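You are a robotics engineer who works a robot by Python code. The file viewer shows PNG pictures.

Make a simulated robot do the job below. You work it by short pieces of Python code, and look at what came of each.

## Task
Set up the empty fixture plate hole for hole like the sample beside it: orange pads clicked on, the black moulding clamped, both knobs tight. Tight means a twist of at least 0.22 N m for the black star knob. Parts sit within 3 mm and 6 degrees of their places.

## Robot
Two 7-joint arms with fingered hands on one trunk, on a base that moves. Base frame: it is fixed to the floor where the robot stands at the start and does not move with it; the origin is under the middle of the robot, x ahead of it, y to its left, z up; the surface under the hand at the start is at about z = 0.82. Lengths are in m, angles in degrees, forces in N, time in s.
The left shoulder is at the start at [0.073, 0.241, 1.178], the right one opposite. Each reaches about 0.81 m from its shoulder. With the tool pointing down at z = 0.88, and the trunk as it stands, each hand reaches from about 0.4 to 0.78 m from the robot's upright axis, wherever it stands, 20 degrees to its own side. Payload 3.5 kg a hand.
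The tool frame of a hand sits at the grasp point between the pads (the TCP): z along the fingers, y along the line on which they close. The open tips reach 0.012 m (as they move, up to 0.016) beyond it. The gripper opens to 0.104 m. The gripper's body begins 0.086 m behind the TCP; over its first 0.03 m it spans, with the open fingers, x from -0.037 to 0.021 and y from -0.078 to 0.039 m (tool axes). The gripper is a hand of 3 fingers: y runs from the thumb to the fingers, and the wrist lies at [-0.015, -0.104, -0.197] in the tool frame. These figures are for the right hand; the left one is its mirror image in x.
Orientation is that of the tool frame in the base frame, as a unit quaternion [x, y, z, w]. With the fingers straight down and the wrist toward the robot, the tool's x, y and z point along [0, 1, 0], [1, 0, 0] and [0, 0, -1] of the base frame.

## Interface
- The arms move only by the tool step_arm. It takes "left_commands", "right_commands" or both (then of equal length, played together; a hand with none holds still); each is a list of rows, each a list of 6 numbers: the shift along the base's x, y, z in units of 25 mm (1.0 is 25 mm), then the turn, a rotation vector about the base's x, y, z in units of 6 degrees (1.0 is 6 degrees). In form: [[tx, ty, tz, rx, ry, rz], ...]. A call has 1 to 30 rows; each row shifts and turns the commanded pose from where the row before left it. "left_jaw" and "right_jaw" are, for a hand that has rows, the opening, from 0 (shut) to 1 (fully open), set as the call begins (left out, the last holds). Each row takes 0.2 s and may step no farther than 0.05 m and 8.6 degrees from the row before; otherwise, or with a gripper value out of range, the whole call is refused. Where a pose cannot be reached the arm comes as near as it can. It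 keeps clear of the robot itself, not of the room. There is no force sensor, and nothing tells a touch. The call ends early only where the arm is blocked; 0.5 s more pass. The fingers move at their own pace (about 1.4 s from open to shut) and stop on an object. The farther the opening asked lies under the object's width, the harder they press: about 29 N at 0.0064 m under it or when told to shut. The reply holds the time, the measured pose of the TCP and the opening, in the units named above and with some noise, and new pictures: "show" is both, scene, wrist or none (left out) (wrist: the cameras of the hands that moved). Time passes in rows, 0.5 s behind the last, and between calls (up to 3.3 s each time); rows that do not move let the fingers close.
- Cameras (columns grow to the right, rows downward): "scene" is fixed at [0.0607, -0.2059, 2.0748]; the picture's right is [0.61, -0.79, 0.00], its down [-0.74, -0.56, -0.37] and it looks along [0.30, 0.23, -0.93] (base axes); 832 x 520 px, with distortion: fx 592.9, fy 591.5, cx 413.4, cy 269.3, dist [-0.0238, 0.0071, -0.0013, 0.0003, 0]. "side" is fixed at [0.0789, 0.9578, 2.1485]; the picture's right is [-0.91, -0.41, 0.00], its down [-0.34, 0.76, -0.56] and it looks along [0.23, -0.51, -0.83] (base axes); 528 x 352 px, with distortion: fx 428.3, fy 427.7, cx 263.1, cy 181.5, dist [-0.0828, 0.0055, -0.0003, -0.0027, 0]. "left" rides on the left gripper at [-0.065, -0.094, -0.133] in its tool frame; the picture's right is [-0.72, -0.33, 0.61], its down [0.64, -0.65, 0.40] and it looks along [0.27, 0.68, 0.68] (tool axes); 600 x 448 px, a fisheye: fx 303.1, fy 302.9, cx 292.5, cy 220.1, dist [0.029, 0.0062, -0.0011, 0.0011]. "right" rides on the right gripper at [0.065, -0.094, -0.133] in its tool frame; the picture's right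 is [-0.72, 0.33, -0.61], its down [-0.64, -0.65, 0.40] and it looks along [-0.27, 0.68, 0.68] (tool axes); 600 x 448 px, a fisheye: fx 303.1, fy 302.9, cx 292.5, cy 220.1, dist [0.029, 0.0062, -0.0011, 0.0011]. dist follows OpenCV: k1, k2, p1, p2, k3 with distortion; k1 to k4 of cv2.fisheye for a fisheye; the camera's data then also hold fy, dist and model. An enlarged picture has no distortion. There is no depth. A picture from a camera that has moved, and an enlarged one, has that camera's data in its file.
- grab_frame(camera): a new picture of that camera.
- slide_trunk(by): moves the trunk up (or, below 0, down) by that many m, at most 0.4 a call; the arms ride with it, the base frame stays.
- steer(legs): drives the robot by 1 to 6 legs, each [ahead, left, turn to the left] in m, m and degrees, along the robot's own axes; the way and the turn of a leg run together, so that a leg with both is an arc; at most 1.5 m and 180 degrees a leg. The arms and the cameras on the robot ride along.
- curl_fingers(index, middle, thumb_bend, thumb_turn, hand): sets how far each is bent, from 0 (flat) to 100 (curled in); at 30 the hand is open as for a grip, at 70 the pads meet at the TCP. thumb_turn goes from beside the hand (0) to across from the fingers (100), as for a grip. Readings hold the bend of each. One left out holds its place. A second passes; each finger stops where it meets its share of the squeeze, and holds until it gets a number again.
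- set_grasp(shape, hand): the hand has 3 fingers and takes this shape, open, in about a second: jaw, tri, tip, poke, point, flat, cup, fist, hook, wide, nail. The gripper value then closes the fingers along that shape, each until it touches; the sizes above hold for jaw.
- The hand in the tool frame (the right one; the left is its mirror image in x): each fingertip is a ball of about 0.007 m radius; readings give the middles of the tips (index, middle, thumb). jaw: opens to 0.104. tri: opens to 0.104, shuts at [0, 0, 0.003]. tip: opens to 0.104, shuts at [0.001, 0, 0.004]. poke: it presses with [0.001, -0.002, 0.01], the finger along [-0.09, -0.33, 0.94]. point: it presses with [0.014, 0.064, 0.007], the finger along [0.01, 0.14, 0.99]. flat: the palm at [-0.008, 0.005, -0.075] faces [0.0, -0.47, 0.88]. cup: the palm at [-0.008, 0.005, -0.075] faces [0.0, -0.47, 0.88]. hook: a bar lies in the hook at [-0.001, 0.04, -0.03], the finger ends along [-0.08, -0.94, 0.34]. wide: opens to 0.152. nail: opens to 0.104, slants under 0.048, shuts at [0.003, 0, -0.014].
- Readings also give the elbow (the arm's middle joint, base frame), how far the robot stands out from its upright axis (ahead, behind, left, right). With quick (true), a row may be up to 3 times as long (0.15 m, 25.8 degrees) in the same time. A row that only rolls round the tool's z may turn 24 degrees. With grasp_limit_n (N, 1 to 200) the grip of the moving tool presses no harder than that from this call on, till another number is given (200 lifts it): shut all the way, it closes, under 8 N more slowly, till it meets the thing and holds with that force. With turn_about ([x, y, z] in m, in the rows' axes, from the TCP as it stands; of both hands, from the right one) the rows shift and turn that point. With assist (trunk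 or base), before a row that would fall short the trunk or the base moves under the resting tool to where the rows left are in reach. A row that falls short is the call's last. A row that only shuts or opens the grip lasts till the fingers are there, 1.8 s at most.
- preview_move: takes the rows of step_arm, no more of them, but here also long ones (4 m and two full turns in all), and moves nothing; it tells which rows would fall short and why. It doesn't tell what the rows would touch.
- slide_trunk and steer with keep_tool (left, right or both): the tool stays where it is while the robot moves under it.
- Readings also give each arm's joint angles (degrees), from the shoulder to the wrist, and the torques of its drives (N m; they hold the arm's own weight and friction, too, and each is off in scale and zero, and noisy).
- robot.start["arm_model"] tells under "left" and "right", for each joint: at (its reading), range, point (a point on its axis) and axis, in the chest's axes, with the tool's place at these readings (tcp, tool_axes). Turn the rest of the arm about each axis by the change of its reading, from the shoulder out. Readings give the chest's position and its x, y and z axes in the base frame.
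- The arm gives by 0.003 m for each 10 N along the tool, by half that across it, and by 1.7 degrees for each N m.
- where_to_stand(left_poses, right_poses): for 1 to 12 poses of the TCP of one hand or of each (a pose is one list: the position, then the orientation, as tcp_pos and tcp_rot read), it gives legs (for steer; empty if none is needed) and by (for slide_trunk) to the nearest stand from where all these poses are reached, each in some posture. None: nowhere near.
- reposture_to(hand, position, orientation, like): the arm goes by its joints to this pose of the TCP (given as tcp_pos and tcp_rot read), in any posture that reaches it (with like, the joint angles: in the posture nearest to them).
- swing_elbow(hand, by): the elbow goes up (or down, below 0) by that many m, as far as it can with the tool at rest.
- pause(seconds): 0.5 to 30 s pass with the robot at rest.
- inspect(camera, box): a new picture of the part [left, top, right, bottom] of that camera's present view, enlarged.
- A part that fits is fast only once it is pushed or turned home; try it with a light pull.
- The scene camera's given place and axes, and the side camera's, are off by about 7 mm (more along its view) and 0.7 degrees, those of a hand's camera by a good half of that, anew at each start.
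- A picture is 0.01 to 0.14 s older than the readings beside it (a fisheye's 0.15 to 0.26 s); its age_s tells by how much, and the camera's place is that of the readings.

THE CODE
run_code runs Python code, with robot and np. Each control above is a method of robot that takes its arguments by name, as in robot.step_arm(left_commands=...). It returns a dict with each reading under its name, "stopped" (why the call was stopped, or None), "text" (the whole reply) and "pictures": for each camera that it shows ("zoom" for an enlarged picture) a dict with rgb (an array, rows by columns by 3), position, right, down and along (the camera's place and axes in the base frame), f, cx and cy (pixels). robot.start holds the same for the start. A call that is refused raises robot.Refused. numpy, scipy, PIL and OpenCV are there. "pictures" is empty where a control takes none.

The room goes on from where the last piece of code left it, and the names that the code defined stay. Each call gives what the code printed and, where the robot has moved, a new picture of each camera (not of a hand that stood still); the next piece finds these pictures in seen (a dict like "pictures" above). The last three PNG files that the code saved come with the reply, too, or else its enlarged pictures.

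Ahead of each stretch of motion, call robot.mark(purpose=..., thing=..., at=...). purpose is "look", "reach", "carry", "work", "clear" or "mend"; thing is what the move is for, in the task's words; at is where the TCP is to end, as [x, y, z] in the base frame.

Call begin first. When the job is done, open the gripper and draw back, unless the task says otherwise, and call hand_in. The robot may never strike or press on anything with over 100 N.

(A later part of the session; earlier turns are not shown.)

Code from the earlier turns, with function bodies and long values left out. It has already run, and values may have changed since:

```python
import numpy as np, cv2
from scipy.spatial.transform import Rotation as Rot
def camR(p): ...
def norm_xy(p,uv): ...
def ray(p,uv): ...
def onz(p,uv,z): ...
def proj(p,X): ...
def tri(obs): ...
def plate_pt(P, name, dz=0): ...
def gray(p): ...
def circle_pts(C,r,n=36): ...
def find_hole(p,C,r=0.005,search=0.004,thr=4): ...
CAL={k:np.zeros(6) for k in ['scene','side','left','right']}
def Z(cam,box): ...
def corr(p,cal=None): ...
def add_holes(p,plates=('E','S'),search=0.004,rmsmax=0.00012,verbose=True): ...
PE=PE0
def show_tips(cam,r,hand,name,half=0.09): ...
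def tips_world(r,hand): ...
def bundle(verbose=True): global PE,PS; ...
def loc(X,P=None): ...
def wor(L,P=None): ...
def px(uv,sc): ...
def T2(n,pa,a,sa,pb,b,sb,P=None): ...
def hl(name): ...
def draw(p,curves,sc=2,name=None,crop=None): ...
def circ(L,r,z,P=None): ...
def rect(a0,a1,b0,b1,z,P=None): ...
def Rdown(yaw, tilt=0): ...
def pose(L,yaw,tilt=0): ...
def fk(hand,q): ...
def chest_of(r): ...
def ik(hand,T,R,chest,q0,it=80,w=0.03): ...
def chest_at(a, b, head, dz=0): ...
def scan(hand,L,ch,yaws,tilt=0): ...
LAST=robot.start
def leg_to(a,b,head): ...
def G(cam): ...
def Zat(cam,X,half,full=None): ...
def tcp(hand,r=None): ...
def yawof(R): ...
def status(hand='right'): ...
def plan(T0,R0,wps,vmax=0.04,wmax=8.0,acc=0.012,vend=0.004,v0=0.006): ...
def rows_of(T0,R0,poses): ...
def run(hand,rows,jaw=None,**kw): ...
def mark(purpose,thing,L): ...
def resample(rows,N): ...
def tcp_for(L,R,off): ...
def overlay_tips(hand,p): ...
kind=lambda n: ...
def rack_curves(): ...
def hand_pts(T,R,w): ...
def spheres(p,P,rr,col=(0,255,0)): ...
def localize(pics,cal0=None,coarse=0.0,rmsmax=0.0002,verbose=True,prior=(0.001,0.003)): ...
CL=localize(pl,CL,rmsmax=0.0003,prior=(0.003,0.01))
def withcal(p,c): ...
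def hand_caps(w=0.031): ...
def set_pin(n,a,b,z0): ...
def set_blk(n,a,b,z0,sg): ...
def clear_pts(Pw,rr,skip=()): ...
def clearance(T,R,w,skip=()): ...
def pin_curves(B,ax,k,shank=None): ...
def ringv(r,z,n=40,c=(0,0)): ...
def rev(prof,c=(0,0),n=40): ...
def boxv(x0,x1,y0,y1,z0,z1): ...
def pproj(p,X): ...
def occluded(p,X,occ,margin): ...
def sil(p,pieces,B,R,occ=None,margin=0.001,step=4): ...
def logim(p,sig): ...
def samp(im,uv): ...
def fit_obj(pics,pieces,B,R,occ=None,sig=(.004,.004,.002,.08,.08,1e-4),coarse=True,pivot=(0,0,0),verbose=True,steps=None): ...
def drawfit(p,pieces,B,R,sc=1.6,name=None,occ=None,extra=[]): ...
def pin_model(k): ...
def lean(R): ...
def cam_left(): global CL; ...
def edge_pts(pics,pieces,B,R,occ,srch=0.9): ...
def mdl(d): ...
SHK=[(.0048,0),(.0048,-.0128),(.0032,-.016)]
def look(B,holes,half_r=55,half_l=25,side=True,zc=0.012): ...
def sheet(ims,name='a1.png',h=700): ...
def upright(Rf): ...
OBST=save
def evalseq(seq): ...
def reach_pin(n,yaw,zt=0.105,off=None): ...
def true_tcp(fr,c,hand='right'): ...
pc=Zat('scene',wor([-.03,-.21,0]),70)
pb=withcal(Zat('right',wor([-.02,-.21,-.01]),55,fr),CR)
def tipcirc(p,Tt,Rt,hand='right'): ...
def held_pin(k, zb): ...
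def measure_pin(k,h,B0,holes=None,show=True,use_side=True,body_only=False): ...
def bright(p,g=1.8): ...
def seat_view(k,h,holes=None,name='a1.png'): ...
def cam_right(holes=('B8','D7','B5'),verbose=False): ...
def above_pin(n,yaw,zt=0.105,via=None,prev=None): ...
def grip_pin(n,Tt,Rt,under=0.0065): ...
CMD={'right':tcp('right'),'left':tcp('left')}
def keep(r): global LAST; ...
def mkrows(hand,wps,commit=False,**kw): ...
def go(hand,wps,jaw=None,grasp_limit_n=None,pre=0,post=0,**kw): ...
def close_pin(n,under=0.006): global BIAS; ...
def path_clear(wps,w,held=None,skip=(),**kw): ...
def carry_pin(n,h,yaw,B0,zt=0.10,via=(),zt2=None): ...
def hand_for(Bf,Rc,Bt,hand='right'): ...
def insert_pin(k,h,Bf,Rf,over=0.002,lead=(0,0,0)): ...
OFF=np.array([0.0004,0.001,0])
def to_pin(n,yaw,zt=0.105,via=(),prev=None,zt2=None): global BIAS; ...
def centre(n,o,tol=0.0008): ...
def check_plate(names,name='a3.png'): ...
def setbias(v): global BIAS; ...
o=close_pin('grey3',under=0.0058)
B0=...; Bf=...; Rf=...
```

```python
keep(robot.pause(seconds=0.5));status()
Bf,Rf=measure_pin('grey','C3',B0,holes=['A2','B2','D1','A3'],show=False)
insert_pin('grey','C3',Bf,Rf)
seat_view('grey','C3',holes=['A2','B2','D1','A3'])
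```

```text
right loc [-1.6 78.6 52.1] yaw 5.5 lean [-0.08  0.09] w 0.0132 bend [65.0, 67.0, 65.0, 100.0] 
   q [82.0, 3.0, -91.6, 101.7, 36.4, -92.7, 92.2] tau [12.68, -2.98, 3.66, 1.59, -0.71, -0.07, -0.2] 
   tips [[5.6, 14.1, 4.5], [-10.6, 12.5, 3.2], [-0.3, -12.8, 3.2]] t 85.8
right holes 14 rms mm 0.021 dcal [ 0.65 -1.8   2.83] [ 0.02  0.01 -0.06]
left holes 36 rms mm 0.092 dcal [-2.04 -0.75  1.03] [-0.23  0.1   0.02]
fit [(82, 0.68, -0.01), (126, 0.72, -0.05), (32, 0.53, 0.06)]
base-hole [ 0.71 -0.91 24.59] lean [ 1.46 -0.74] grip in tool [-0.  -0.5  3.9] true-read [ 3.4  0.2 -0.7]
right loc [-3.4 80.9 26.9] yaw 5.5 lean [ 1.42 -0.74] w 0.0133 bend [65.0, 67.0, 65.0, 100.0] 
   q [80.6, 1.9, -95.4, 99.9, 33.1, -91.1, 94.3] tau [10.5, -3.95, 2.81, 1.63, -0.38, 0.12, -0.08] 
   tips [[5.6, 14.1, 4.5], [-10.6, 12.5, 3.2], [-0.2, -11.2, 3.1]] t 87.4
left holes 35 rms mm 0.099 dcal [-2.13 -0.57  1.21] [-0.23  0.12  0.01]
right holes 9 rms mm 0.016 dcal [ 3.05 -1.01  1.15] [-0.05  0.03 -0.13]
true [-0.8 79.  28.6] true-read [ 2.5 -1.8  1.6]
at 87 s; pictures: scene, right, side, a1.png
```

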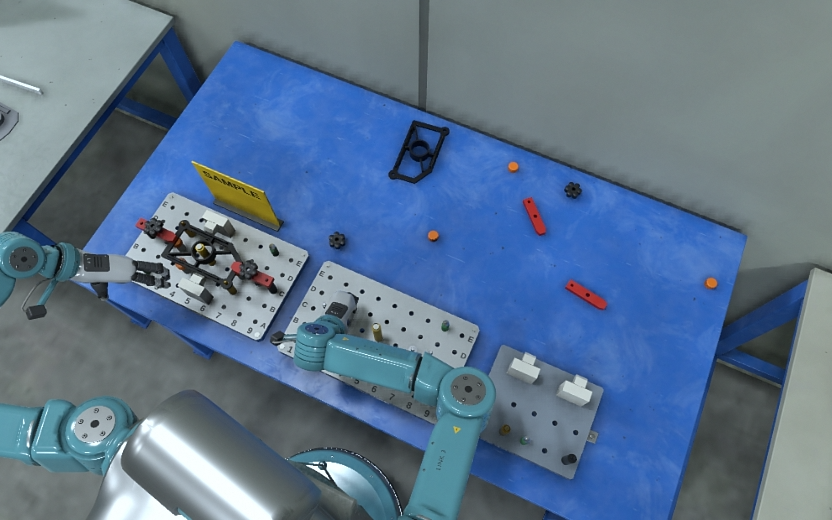

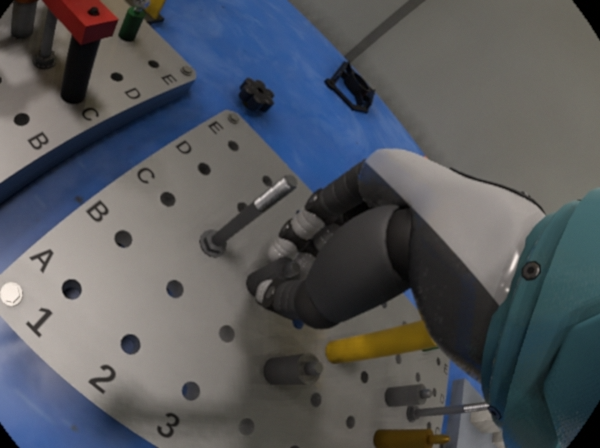

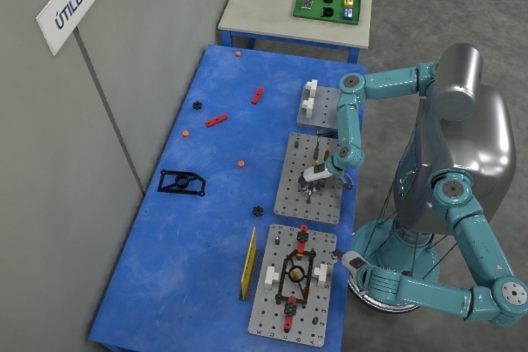

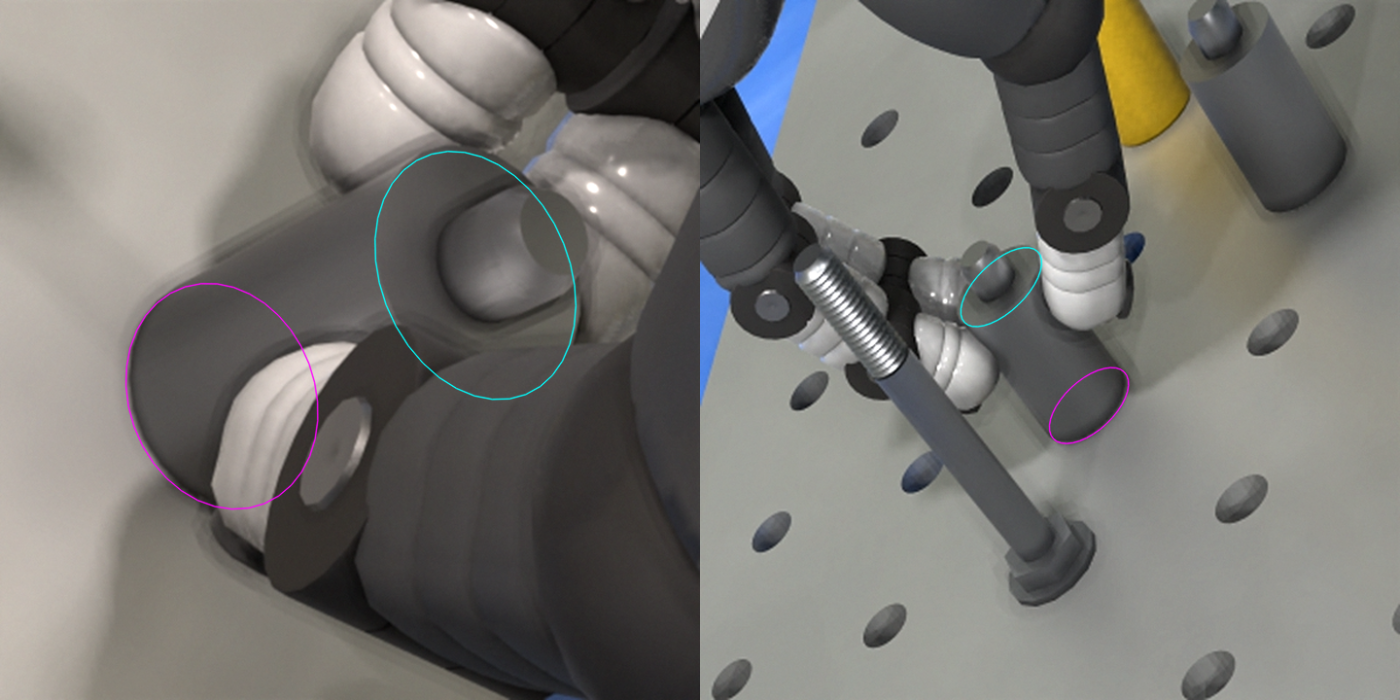

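```python
set_pin('grey3',*hl('C3')[:2],0)
setbias([0.1,0.1,0.4])
o=to_pin('black2',35,zt=0.128,prev='grey3',zt2=0.105)
```

```text
rows 21 clear hand 19.3 studC2 held 1000.0 None
right loc [ -71.5 -449.8   37.3] yaw 35.3 lean [-0.13 -0.19] w 0.029 bend [60.0, 60.0, 59.0, 100.0] 
   q [80.2, 100.4, -95.0, 109.7, 111.0, -35.8, -42.0] tau [3.69, 3.09, 3.64, 1.05, 0.35, 0.26, -0.11] 
   tips [[5.9, 21.2, 4.7], [-11.2, 21.0, 2.7], [0.7, -22.0, 2.8]] t 93.2
right holes 24 rms mm 0.046 dcal [-0.11  0.48  0.66] [ 0.01  0.01 -0.01]
pin-OFF in tool [-1.   0.  -1.4] true-cmd [-0.5  0.9 -1. ] read-cmd [-0.8  1.2 -0.3]
at 93 s; pictures: scene, right, side, a1.png
```

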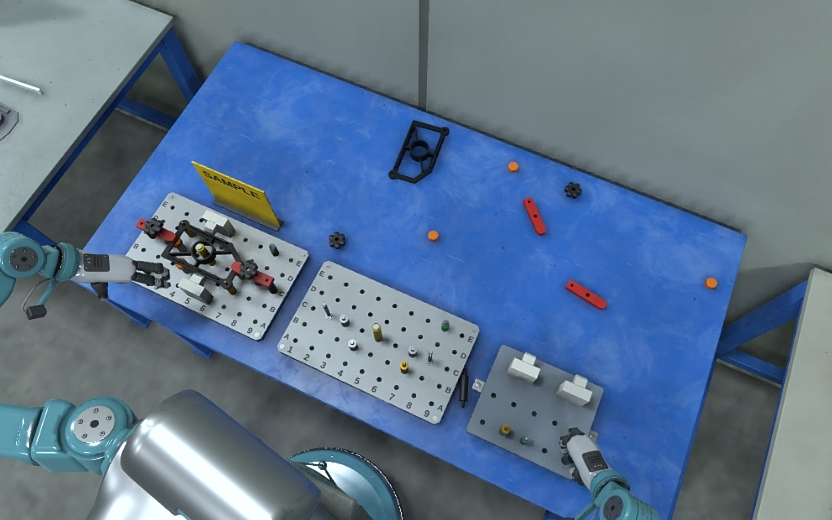

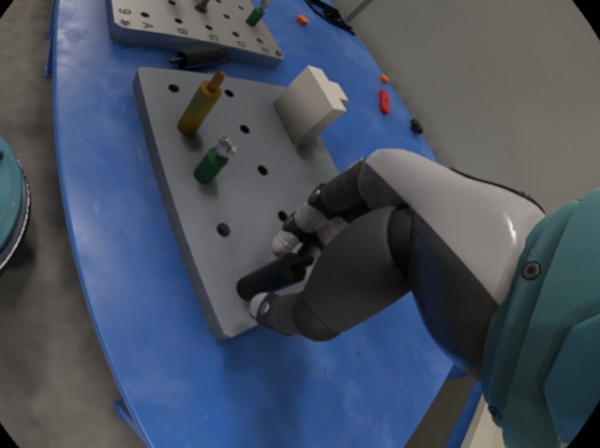

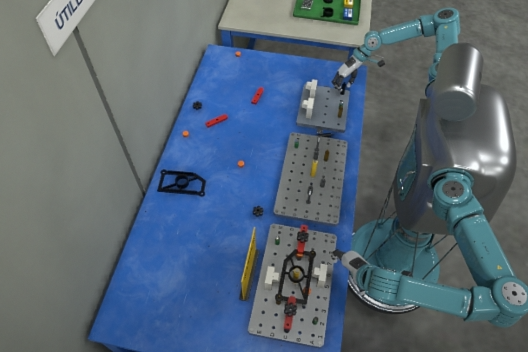

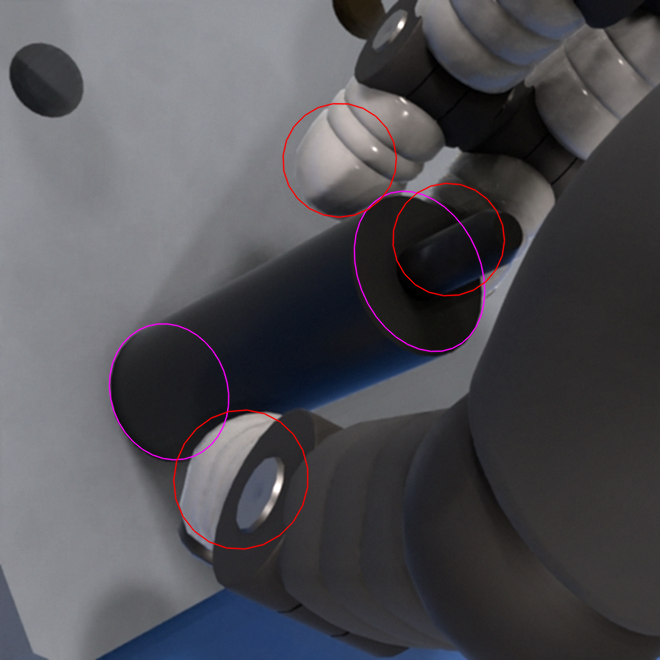

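```python
centre('black2',o)
o=close_pin('black2',under=0.0058)
def carry_pin(n,h,yaw,B0,zt=0.10,via=(),zt2=None):
    k=kind(n);T,R=CMD['right'];OBST.pop(n,None)
    R2=Rdown(yaw);Tg=wor(hl(h)+[0,0,.024])-R2.apply(B0)-BIAS
    z1=B0[2]+.016+zt;z2=B0[2]+.016+(zt if zt2 is None else zt2)
    up=T.copy();up[2]=PE[2]+z1;ab=Tg.copy();ab[2]=max(PE[2]+z2,Tg[2]+.012)
    wps=[(T+[0,0,.018],R,0,0.012),(up,R,0.03)]+[(wor([v[0],v[1],B0[2]+.016+v[2]]),Rdown(v[3]),0.06) for v in via]+[(ab,R2,0.03),(Tg,R2,0,0.025)]
    assert path_clear(wps,.018,held_pin(k,B0[2]))>0.005
    t=robot.preview_move(right_commands=mkrows('right',wps,v0=0.004))['text'];assert t.startswith('every row'),t
    mark('carry',k+' pin',loc(Tg));go('right',wps,v0=0.004,post=2);status()
if abs(o[0]-OFF[0])<0.0015:
    B0=np.array([0,.001,o[2]+.0005])
    setbias([1.5,-0.5,0])
    carry_pin('black2','C1',28,B0,zt=0.075,via=[(-.055,-.10,.078,40),(-.055,.13,.072,35)],zt2=0.05)
    Bf,Rf=measure_pin('black','C1',B0,holes=['A2','B1','B2','A3'])
```

```text
centred
right loc [ -70.1 -451.8   37.3] yaw 35.3 lean [ 0.03 -0.16] w 0.0125 bend [66.0, 68.0, 65.0, 100.0] 
   q [80.2, 100.4, -95.0, 109.5, 111.2, -35.9, -42.2] tau [4.15, 4.16, 3.44, 0.83, 0.46, 0.27, -0.18] 
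   tips [[5.3, 13.3, 3.9], [-11.0, 11.3, 3.7], [-0.7, -13.8, 2.8]] t 95.2
pin base in tool [ 2.1  0.8 37.7] bias [ 0.7 -0.2 -1.9]
at 95 s; pictures: scene, right, side, a2.png
```

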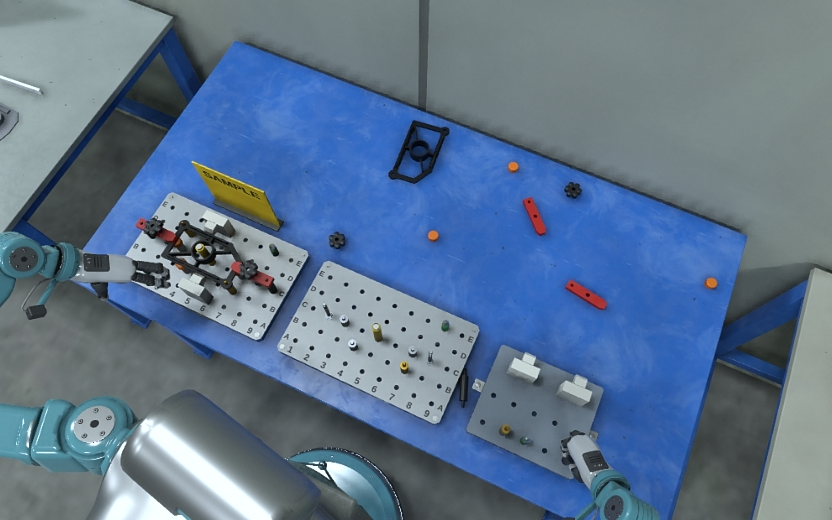

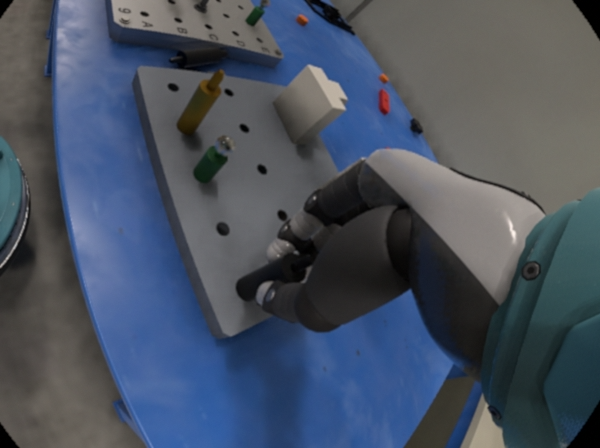

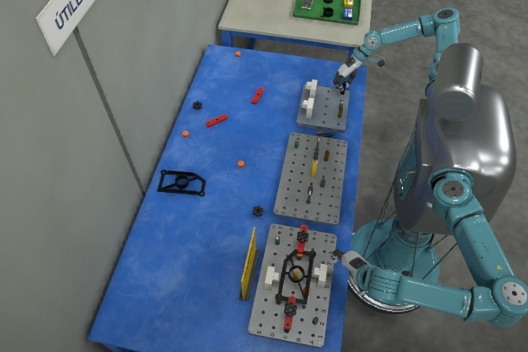

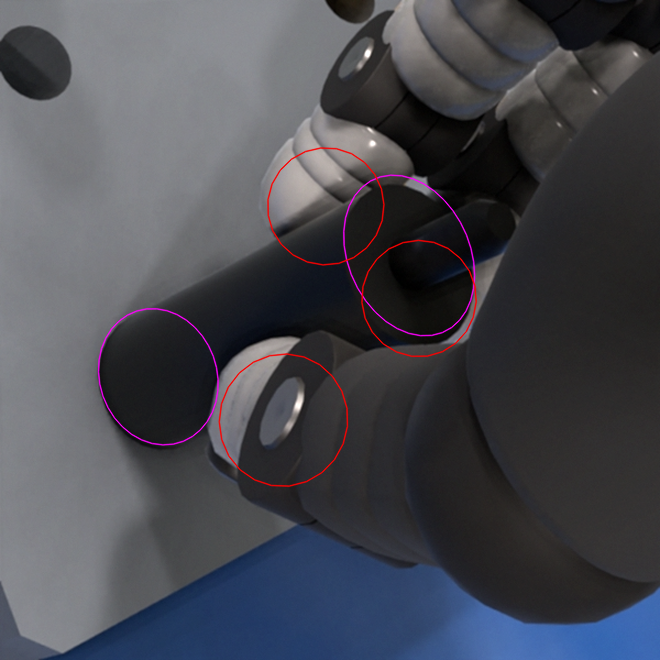

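```python
B0=np.array([0.001,.001,o[2]+.0005])
setbias([1.5,-0.5,0])
carry_pin('black2','C1',28,B0,zt=0.075,via=[(-.055,-.10,.078,40),(-.055,.13,.072,35)],zt2=0.05)
Bf,Rf=measure_pin('black','C1',B0,holes=['A2','B1','B2','A3'])
```

```text
rows 23 clear hand 22.2 studC2 held 15.7 gold2
right loc [ -2.6 157.7  61.1] yaw 28.5 lean [0. 0.] w 0.011 bend [65.0, 66.0, 65.0, 100.0] 
   q [84.0, -4.9, -90.3, 90.1, 41.0, -77.1, 70.3] tau [12.56, -2.75, 3.86, 1.81, -0.57, 0.17, -0.18] 
   tips [[5.3, 13.3, 3.9], [-10.5, 13.0, 4.0], [0.1, -14.4, 3.0]] t 100.4
right holes 11 rms mm 0.026 dcal [ 1.01 -0.1   0.98] [0.04 0.09 0.04]
left holes 36 rms mm 0.091 dcal [-2.03 -0.74  1.1 ] [-0.23  0.11  0.02]
fit [(51, 0.26, -0.01), (22, 0.06, -0.02), (19, 0.04, 0.11)]
base-hole [-5.43  0.51 24.02] lean [6.73 0.04] grip in tool [2.9 1.1 3.4] true-read [ 1.6 -0.3  0.2]
at 100 s; pictures: scene, right, side, a1.png
```

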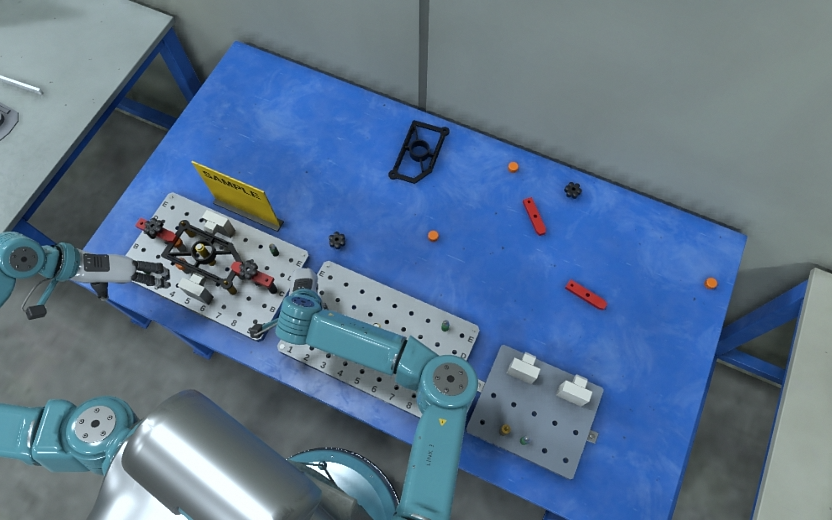

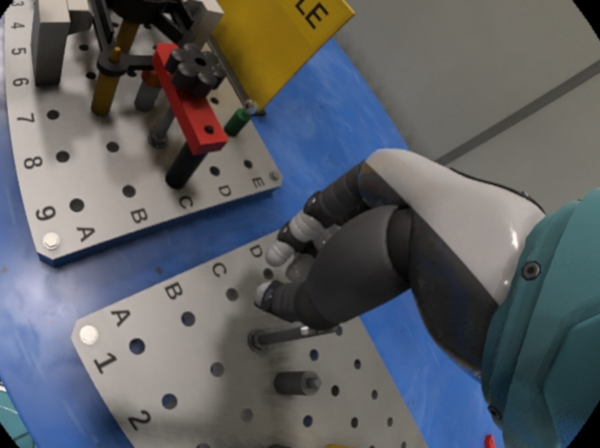

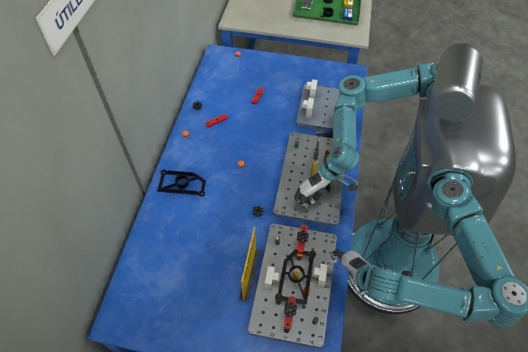

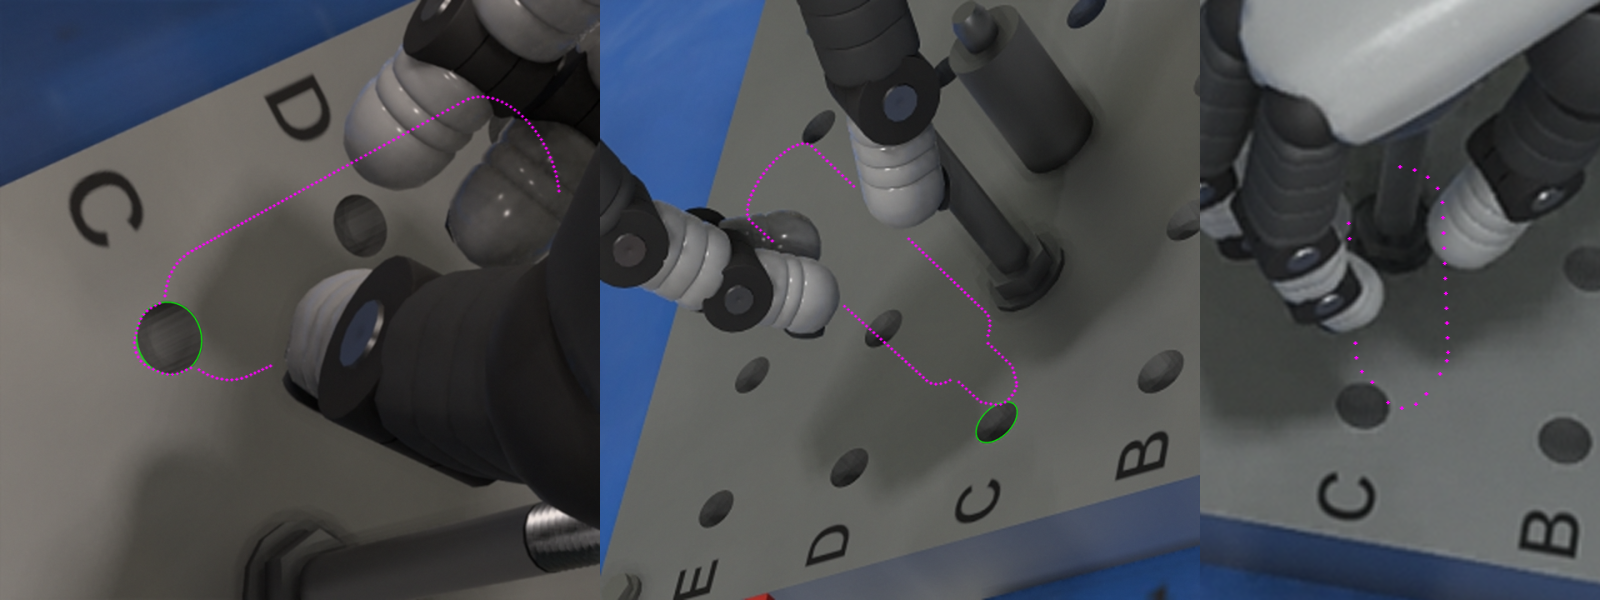

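```python
p=Z('scene',[330,330,630,519]);draw(bright(p,1.3),[],1.6,'a1.png')
p=Z('side',[265,60,420,230]);draw(bright(p,1.3),[],2.6,'a2.png')
p=G('left');draw(bright(p,1.3),[],2,'a3.png');
```

```text
at 100 s; pictures: a1.png, a2.png, a3.png
```

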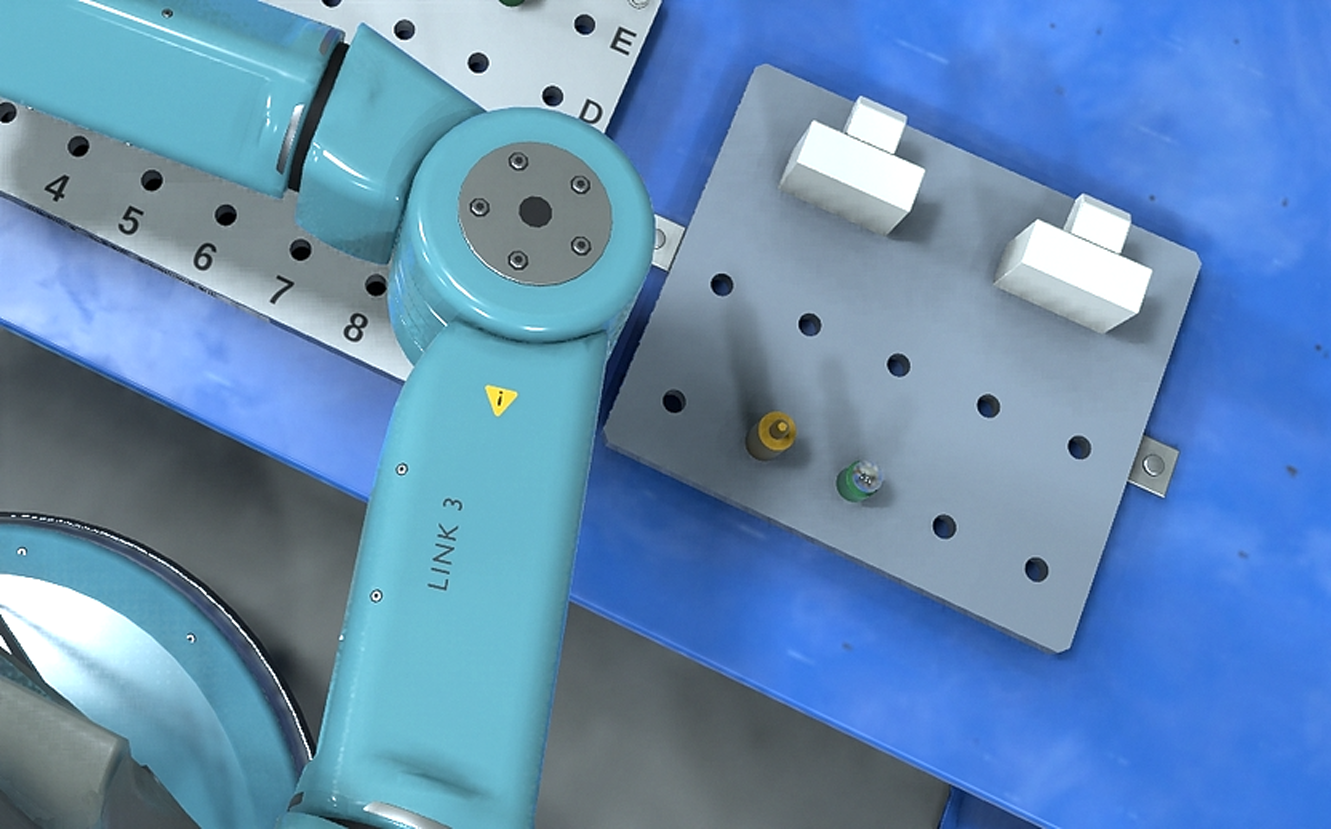

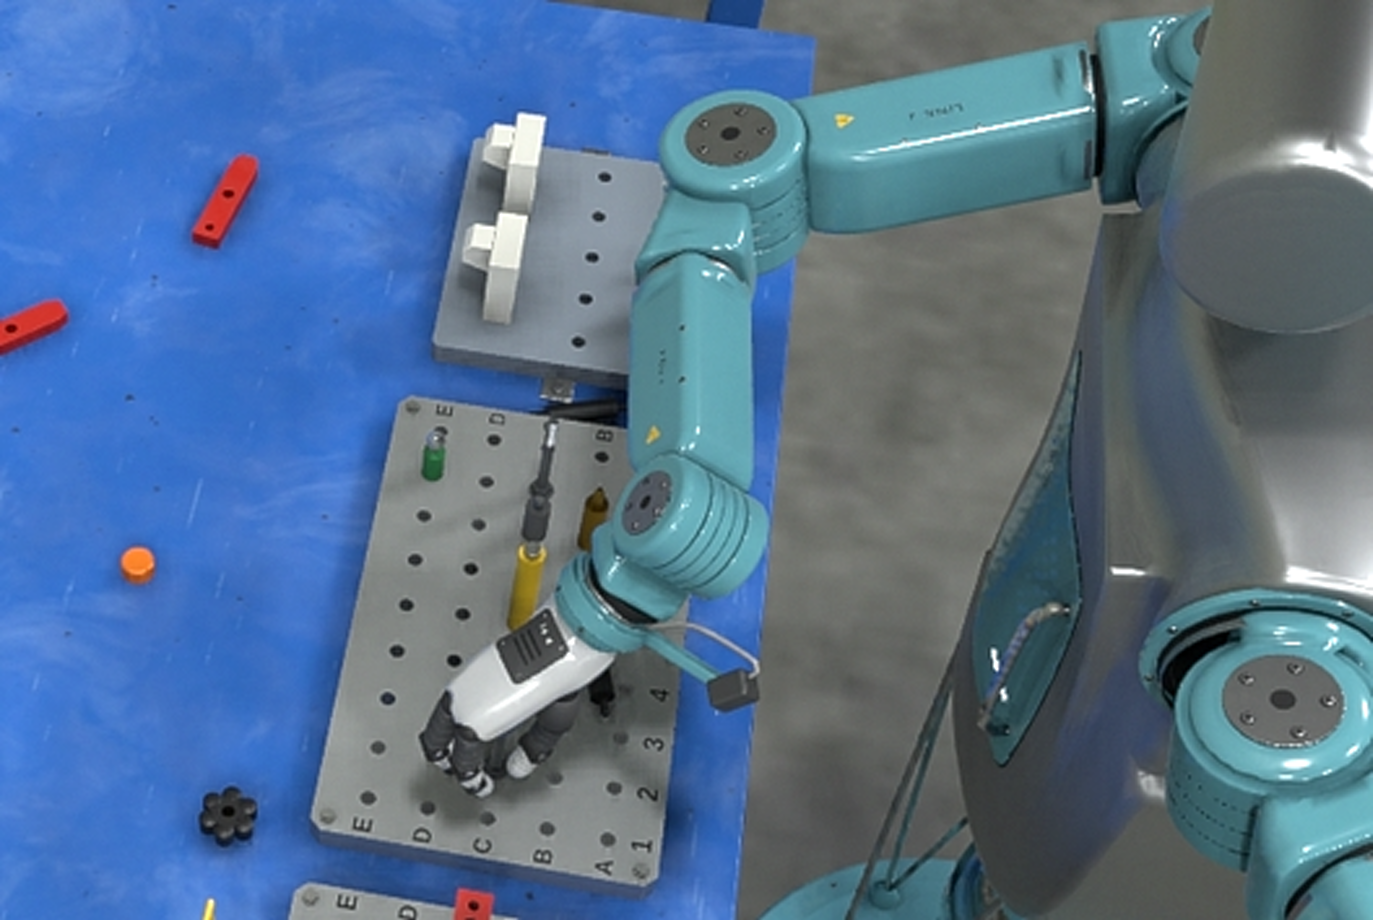

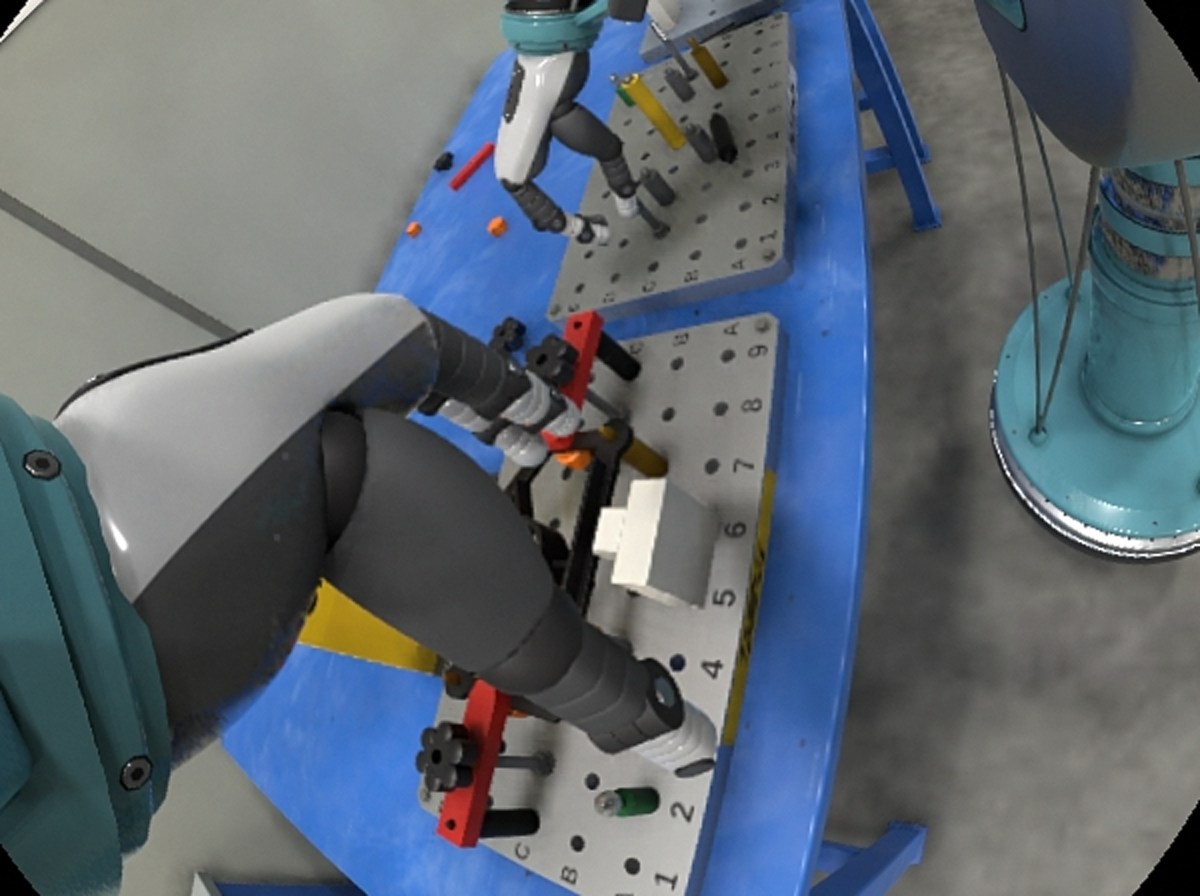

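```python
fl=cam_left()
pl=withcal(Zat('left',wor([-.055,.03,.01]),25,fl),CL)
pd=Zat('side',wor([-.055,.03,.01]),44)
draw(bright(pl,1.5),[circ(hl('B4'),.0089,0),circ(hl('B4'),.0089,.032)],1.8,'a1.png');draw(bright(pd,1.5),[],2.2,'a2.png')
BLACK=[rev([(.0089,0),(.0089,.053)]),rev(SHK),rev([(.003,.053),(.003,.064),(.002,.067)])]
def lying(az): return Rot.from_euler('z',az+np.degrees(PE[3]),degrees=True)*Rot.from_euler('y',90,degrees=True)
pcs=withcal(pc,CAL['scene'])
A=onz(pcs,px([(594,228),(585,436),(580,493)],1.4),PE[2]-.011);print(loc(A)*1000)
B1,R1,_=fit_obj([pcs,pb],BLACK,A[0],lying(-158),None,sig=(.002,.002,.002,.04,.04,1e-4),pivot=(0,0,.026))
print(loc(B1)*1000,loc(B1+R1.apply([0,0,.053]))*1000,loc(B1+R1.apply([0,0,.067]))*1000)
sheet([drawfit(pcs,BLACK,B1,R1,1.4),drawfit(pb,BLACK,B1,R1,1.4)],'a3.png')
print(loc(onz(pcs,px([(556,232),(470,460),(722,400),(660,540)],1.4),PE[2]))*1000)
```

```text
left holes 36 rms mm 0.091 dcal [-2.02 -0.74  1.11] [-0.23  0.11  0.02]
[[   4.8974 -199.366   -11.    ]
 [ -44.7552 -217.9677  -11.    ]
 [ -58.3596 -222.3847  -11.    ]]
fit [(173, 0.66, -0.12), (201, 0.78, -0.01)]
[   4.2155 -199.4754  -10.8153] [ -45.5295 -217.7628  -10.9276] [ -58.6697 -222.5934  -10.9573]
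[[  -2.5506 -191.0763    0.    ]
 [ -64.3162 -194.0972    0.    ]
 [ -24.0563 -245.6562    0.    ]
 [ -62.4896 -244.854     0.    ]]
at 100 s; pictures: a1.png, a2.png, a3.png
```

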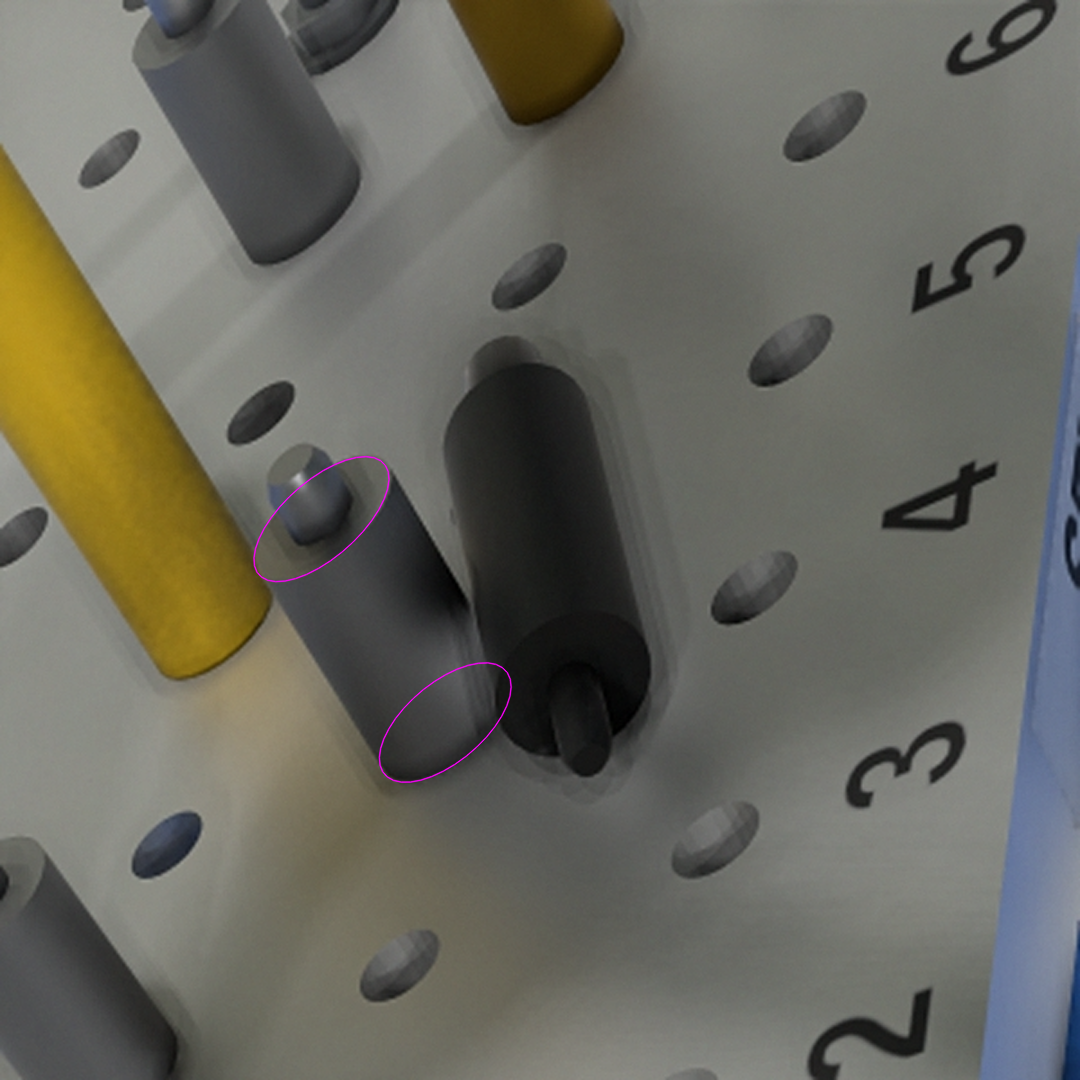

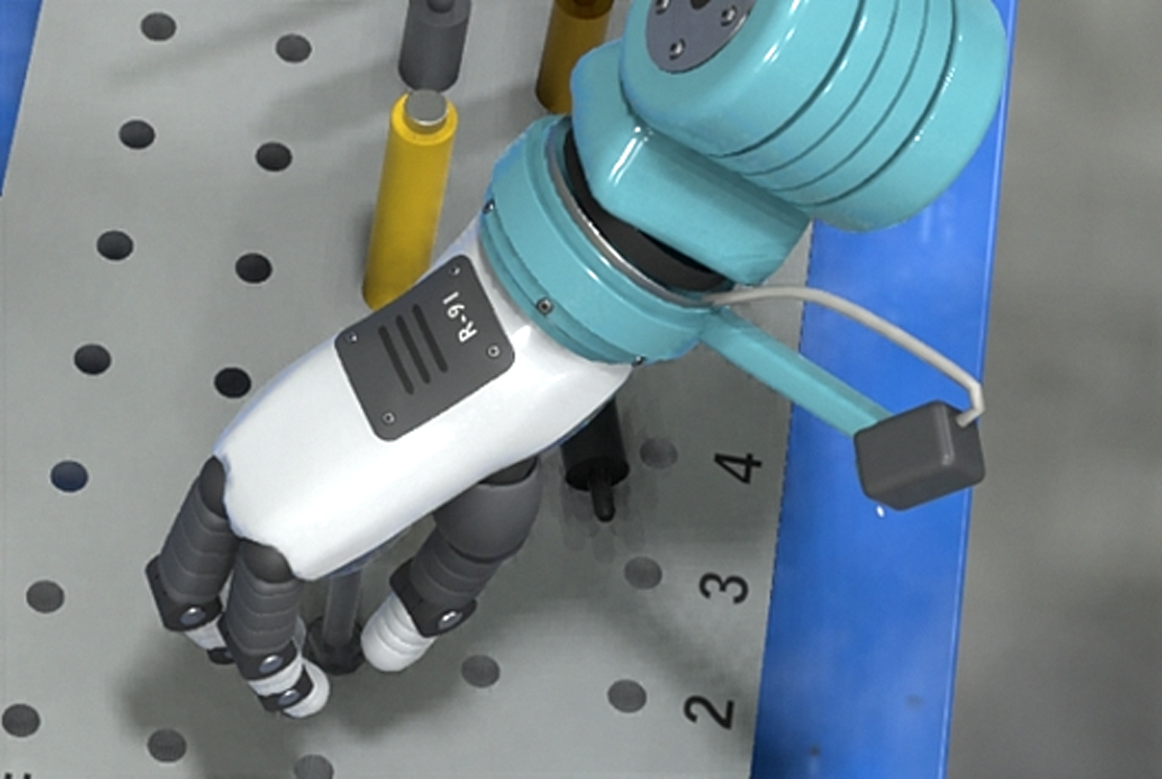

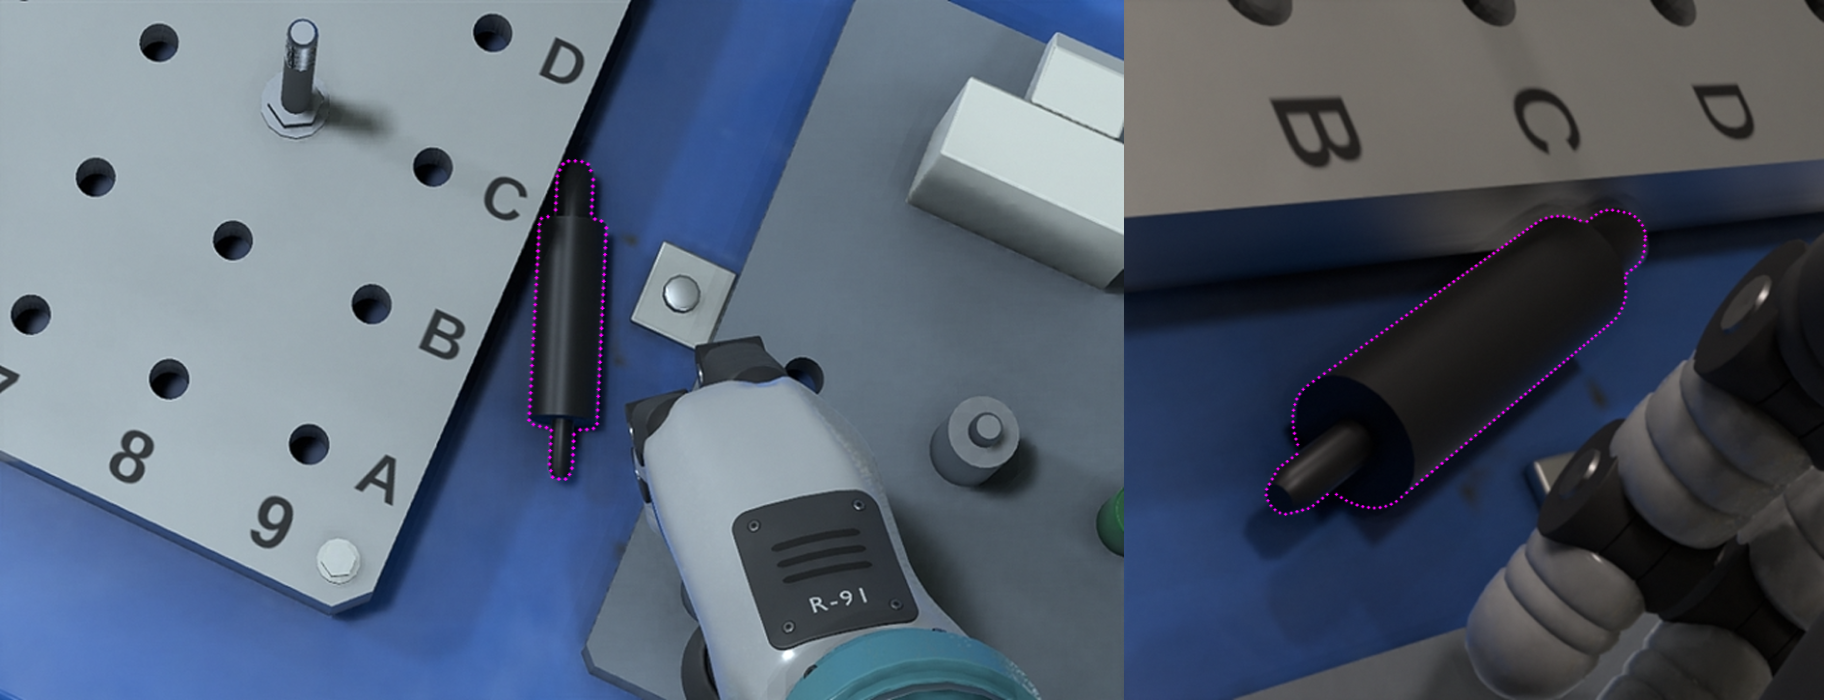

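```python
pl_=pl;pd_=withcal(pd,CAL['side'])
A=onz(pl_,px([(572,686),(588,752),(520,435)],1.8),PE[2]+.0089);print(loc(A)*1000)
u=loc(A[0])-loc(A[2]);az=np.degrees(np.arctan2(u[1],u[0]));print(az)
Tt,Rt=CMD['right']
B2_,R2_,_=fit_obj([pl_,pd_],BLACK,A[0]-lying(az).apply([0,0,.053]),lying(az),hand_pts(Tt,Rt,.012),sig=(.002,.002,.0001,.04,.002,1e-4),pivot=(0,0,.026))
for s in (-.016,0,.053,.067):print(s,loc(B2_+R2_.apply([0,0,s]))*1000)
print('B4 in pin frame',R2_.inv().apply(wor(hl('B4')+[0,0,.0089])-B2_)*1000,'yellow',R2_.inv().apply(wor(hl('C5')+[0,0,.0089])-B2_)*1000)
sheet([drawfit(bright(pl_,1.5),BLACK,B2_,R2_,1.4),drawfit(pd_,BLACK,B2_,R2_,2)],'a1.png')
def Rlean(yaw,alpha):
    # closing axis at yaw; tool z leaned by alpha toward -x (negative: toward +x)
    return Rdown(yaw)*Rot.from_euler('y',-alpha,degrees=True)
def Rside(psi,alpha): return Rlean(psi-90,-(90-alpha))
print(Rside(90,12).as_matrix().T.round(2),Rlean(0,12).as_matrix().T.round(2))
ch=chest_of(LAST);Q=LAST['right_joint angles']
for nm,L in [('C9',[0,-.16,.04]),('rack',[-.01,-.27,.04]),('A1',[-.08,.16,.04]),('A9',[-.08,-.16,.04])]:
    for psi in (45,60,75,90,105,120,135):
        q,e,m,pts=ik('right',wor(L),Rside(psi,12).as_matrix(),ch,Q);print(nm,psi,'err %.3f margin %.0f'%(e,m),q.round(),'elbow',(loc(pts[3])*1000).round(),'wrist',(loc(pts[5])*1000).round())
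for yaw in (90,105,120,135):
    q,e,m,pts=ik('right',wor([.18,-.19,-.008]),Rlean(yaw,12).as_matrix(),ch,Q);print('far',yaw,'err %.3f margin %.0f'%(e,m),q.round())
```

```text
[[-63.4779  56.158    8.9   ]
 [-67.1707  68.6888   8.9   ]
 [-49.7011   5.7826   8.9   ]]
105.29536227474527
fit [(188, 0.83, 0.02), (32, 0.59, 0.13)]
-0.016 [-44.6281 -10.4561   8.8889]
0 [-48.9851   4.9391   8.8378]
0.053 [-63.4179  55.9359   8.6686]
0.067 [-67.2303  69.4067   8.6239]
B4 in pin frame [ -0.1623 -18.1932  31.2887] yellow [ -0.0051 -45.7889 -18.0921]
[[-0.04  0.2   0.98]
 [ 0.98  0.22  0.  ]
 [-0.21  0.96 -0.21]] [[-0.21  0.96 -0.21]
 [ 0.98  0.22  0.  ]
 [ 0.04 -0.2  -0.98]]
C9 45 err 0.000 margin 18 [-18.   9.  -8. 126. -11. -18.  98.] elbow [-486. -282.   57.] wrist [-213. -225.   66.]
C9 60 err 0.000 margin 22 [-13.  30. -11. 122.  14. -13.  91.] elbow [-448. -382.   79.] wrist [-189. -278.   66.]
C9 75 err 0.000 margin 29 [  1.  53. -28. 115.  33.   2.  89.] elbow [-377. -470.  141.] wrist [-152. -322.   66.]
C9 90 err 0.000 margin 40 [ 45.  66. -78. 104.  37.  22. 100.] elbow [-286. -503.  221.] wrist [-104. -356.   66.]
C9 105 err 0.000 margin 48 [ 64.  62. -96.  91.  16.  38. 124.] elbow [-241. -490.  237.] wrist [ -50. -376.   66.]
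C9 120 err 0.000 margin 35 [ 26.  29. -10.  76. 110. -80.  -5.] elbow [-271. -378.   90.] wrist [   8. -382.   66.]
C9 135 err 0.000 margin 22 [ 41.  29. -25.  58. 117. -93. -15.] elbow [-209. -372.  123.] wrist [  65. -373.   66.]
rack 45 err 0.000 margin 21 [-24.  26.   5. 123.   8. -10.  99.] elbow [-499. -372.   93.] wrist [-223. -335.   66.]
rack 60 err 0.315 margin 0 [  2.  78. -43. 115. -89. -32. 172.] elbow [-365. -530.  253.] wrist [-190. -403.   75.]
rack 75 err 0.000 margin 38 [  1.  73. -35. 106.  40.  25.  98.] elbow [-368. -523.  233.] wrist [-162. -432.   66.]
rack 90 err 0.000 margin 51 [ 46.  75. -82.  93.  25.  41. 116.] elbow [-311. -523.  257.] wrist [-114. -466.   66.]
rack 105 err 0.000 margin 34 [ 14.  33.   9.  79. 112. -81.  -5.] elbow [-327. -406.   89.] wrist [ -60. -487.   66.]
rack 120 err 0.000 margin 22 [ 29.  38.  -7.  62. 118. -93. -14.] elbow [-267. -420.  121.] wrist [  -2. -492.   66.]
rack 135 err 0.000 margin 9 [  48.   36.  -29.   39.  122. -106.  -26.] elbow [-198. -405.  159.] wrist [  55. -483.   66.]
A1 45 err 0.000 margin 14 [  4.  -9. -69.  94. -82. -64. 156.] elbow [-394. -165.   43.] wrist [-293.   95.   66.]
A1 60 err 0.000 margin 17 [ -5.  -6. -56. 103. -72. -36. 140.] elbow [-431. -184.   43.] wrist [-269.   42.   66.]
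A1 75 err 0.000 margin 21 [ -3.  -2. -49. 108. -33. -23. 105.] elbow [-422. -206.   38.] wrist [-232.   -2.   66.]
A1 90 err 0.000 margin 32 [ 11.   9. -53. 108.   1. -22.  89.] elbow [-348. -261.   36.] wrist [-184.  -36.   66.]
A1 105 err 0.000 margin 41 [ 31.  18. -65. 102.  32. -14.  78.] elbow [-255. -307.   68.] wrist [-130.  -57.   66.]
A1 120 err 0.000 margin 43 [  65.   20. -101.   92.   48.    9.   90.] elbow [-136. -314.  171.] wrist [-72. -62.  66.]
A1 135 err 0.000 margin 28 [ 36.   5. -48.  77.  99. -53.   4.] elbow [-220. -243.   78.] wrist [-15. -53.  66.]
A9 45 err 0.000 margin 11 [-35.   8.  -7. 133. -21.  -9. 105.] elbow [-565. -276.  101.] wrist [-293. -225.   66.]
A9 60 err 0.000 margin 13 [-31.  29.  -7. 131.   2.  -6.  97.] elbow [-524. -382.  113.] wrist [-269. -278.   66.]
A9 75 err 0.000 margin 19 [-22.  51. -15. 125.  22.   4.  93.] elbow [-453. -469.  154.] wrist [-232. -322.   66.]
A9 90 err 0.000 margin 27 [ 11.  71. -51. 117.  34.  20.  93.] elbow [-355. -517.  219.] wrist [-184. -356.   66.]
A9 105 err 0.000 margin 37 [ 49.  71. -88. 107.  17.  33. 115.] elbow [-296. -515.  244.] wrist [-130. -376.   66.]
A9 120 err 0.000 margin 39 [  8.  32.  -4.  96. 112. -76.  -3.] elbow [-351. -399.   81.] wrist [ -72. -382.   66.]
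A9 135 err 0.000 margin 29 [ 23.  36. -18.  83. 119. -86.  -9.] elbow [-291. -408.  101.] wrist [ -15. -373.   66.]
far 90 err 0.000 margin 45 [ 70.  25. -54.  47.  91. -70. -86.]
far 105 err 0.000 margin 16 [  78.   12.  -50.   18.   90.  -82. -114.]
far 120 err 0.025 margin 17 [  80.   13.  -61.   19.   98.  -89. -124.]
far 135 err 0.046 margin 17 [  82.   13.  -70.   19.  104.  -95. -135.]
at 100 s; pictures: a1.png
```

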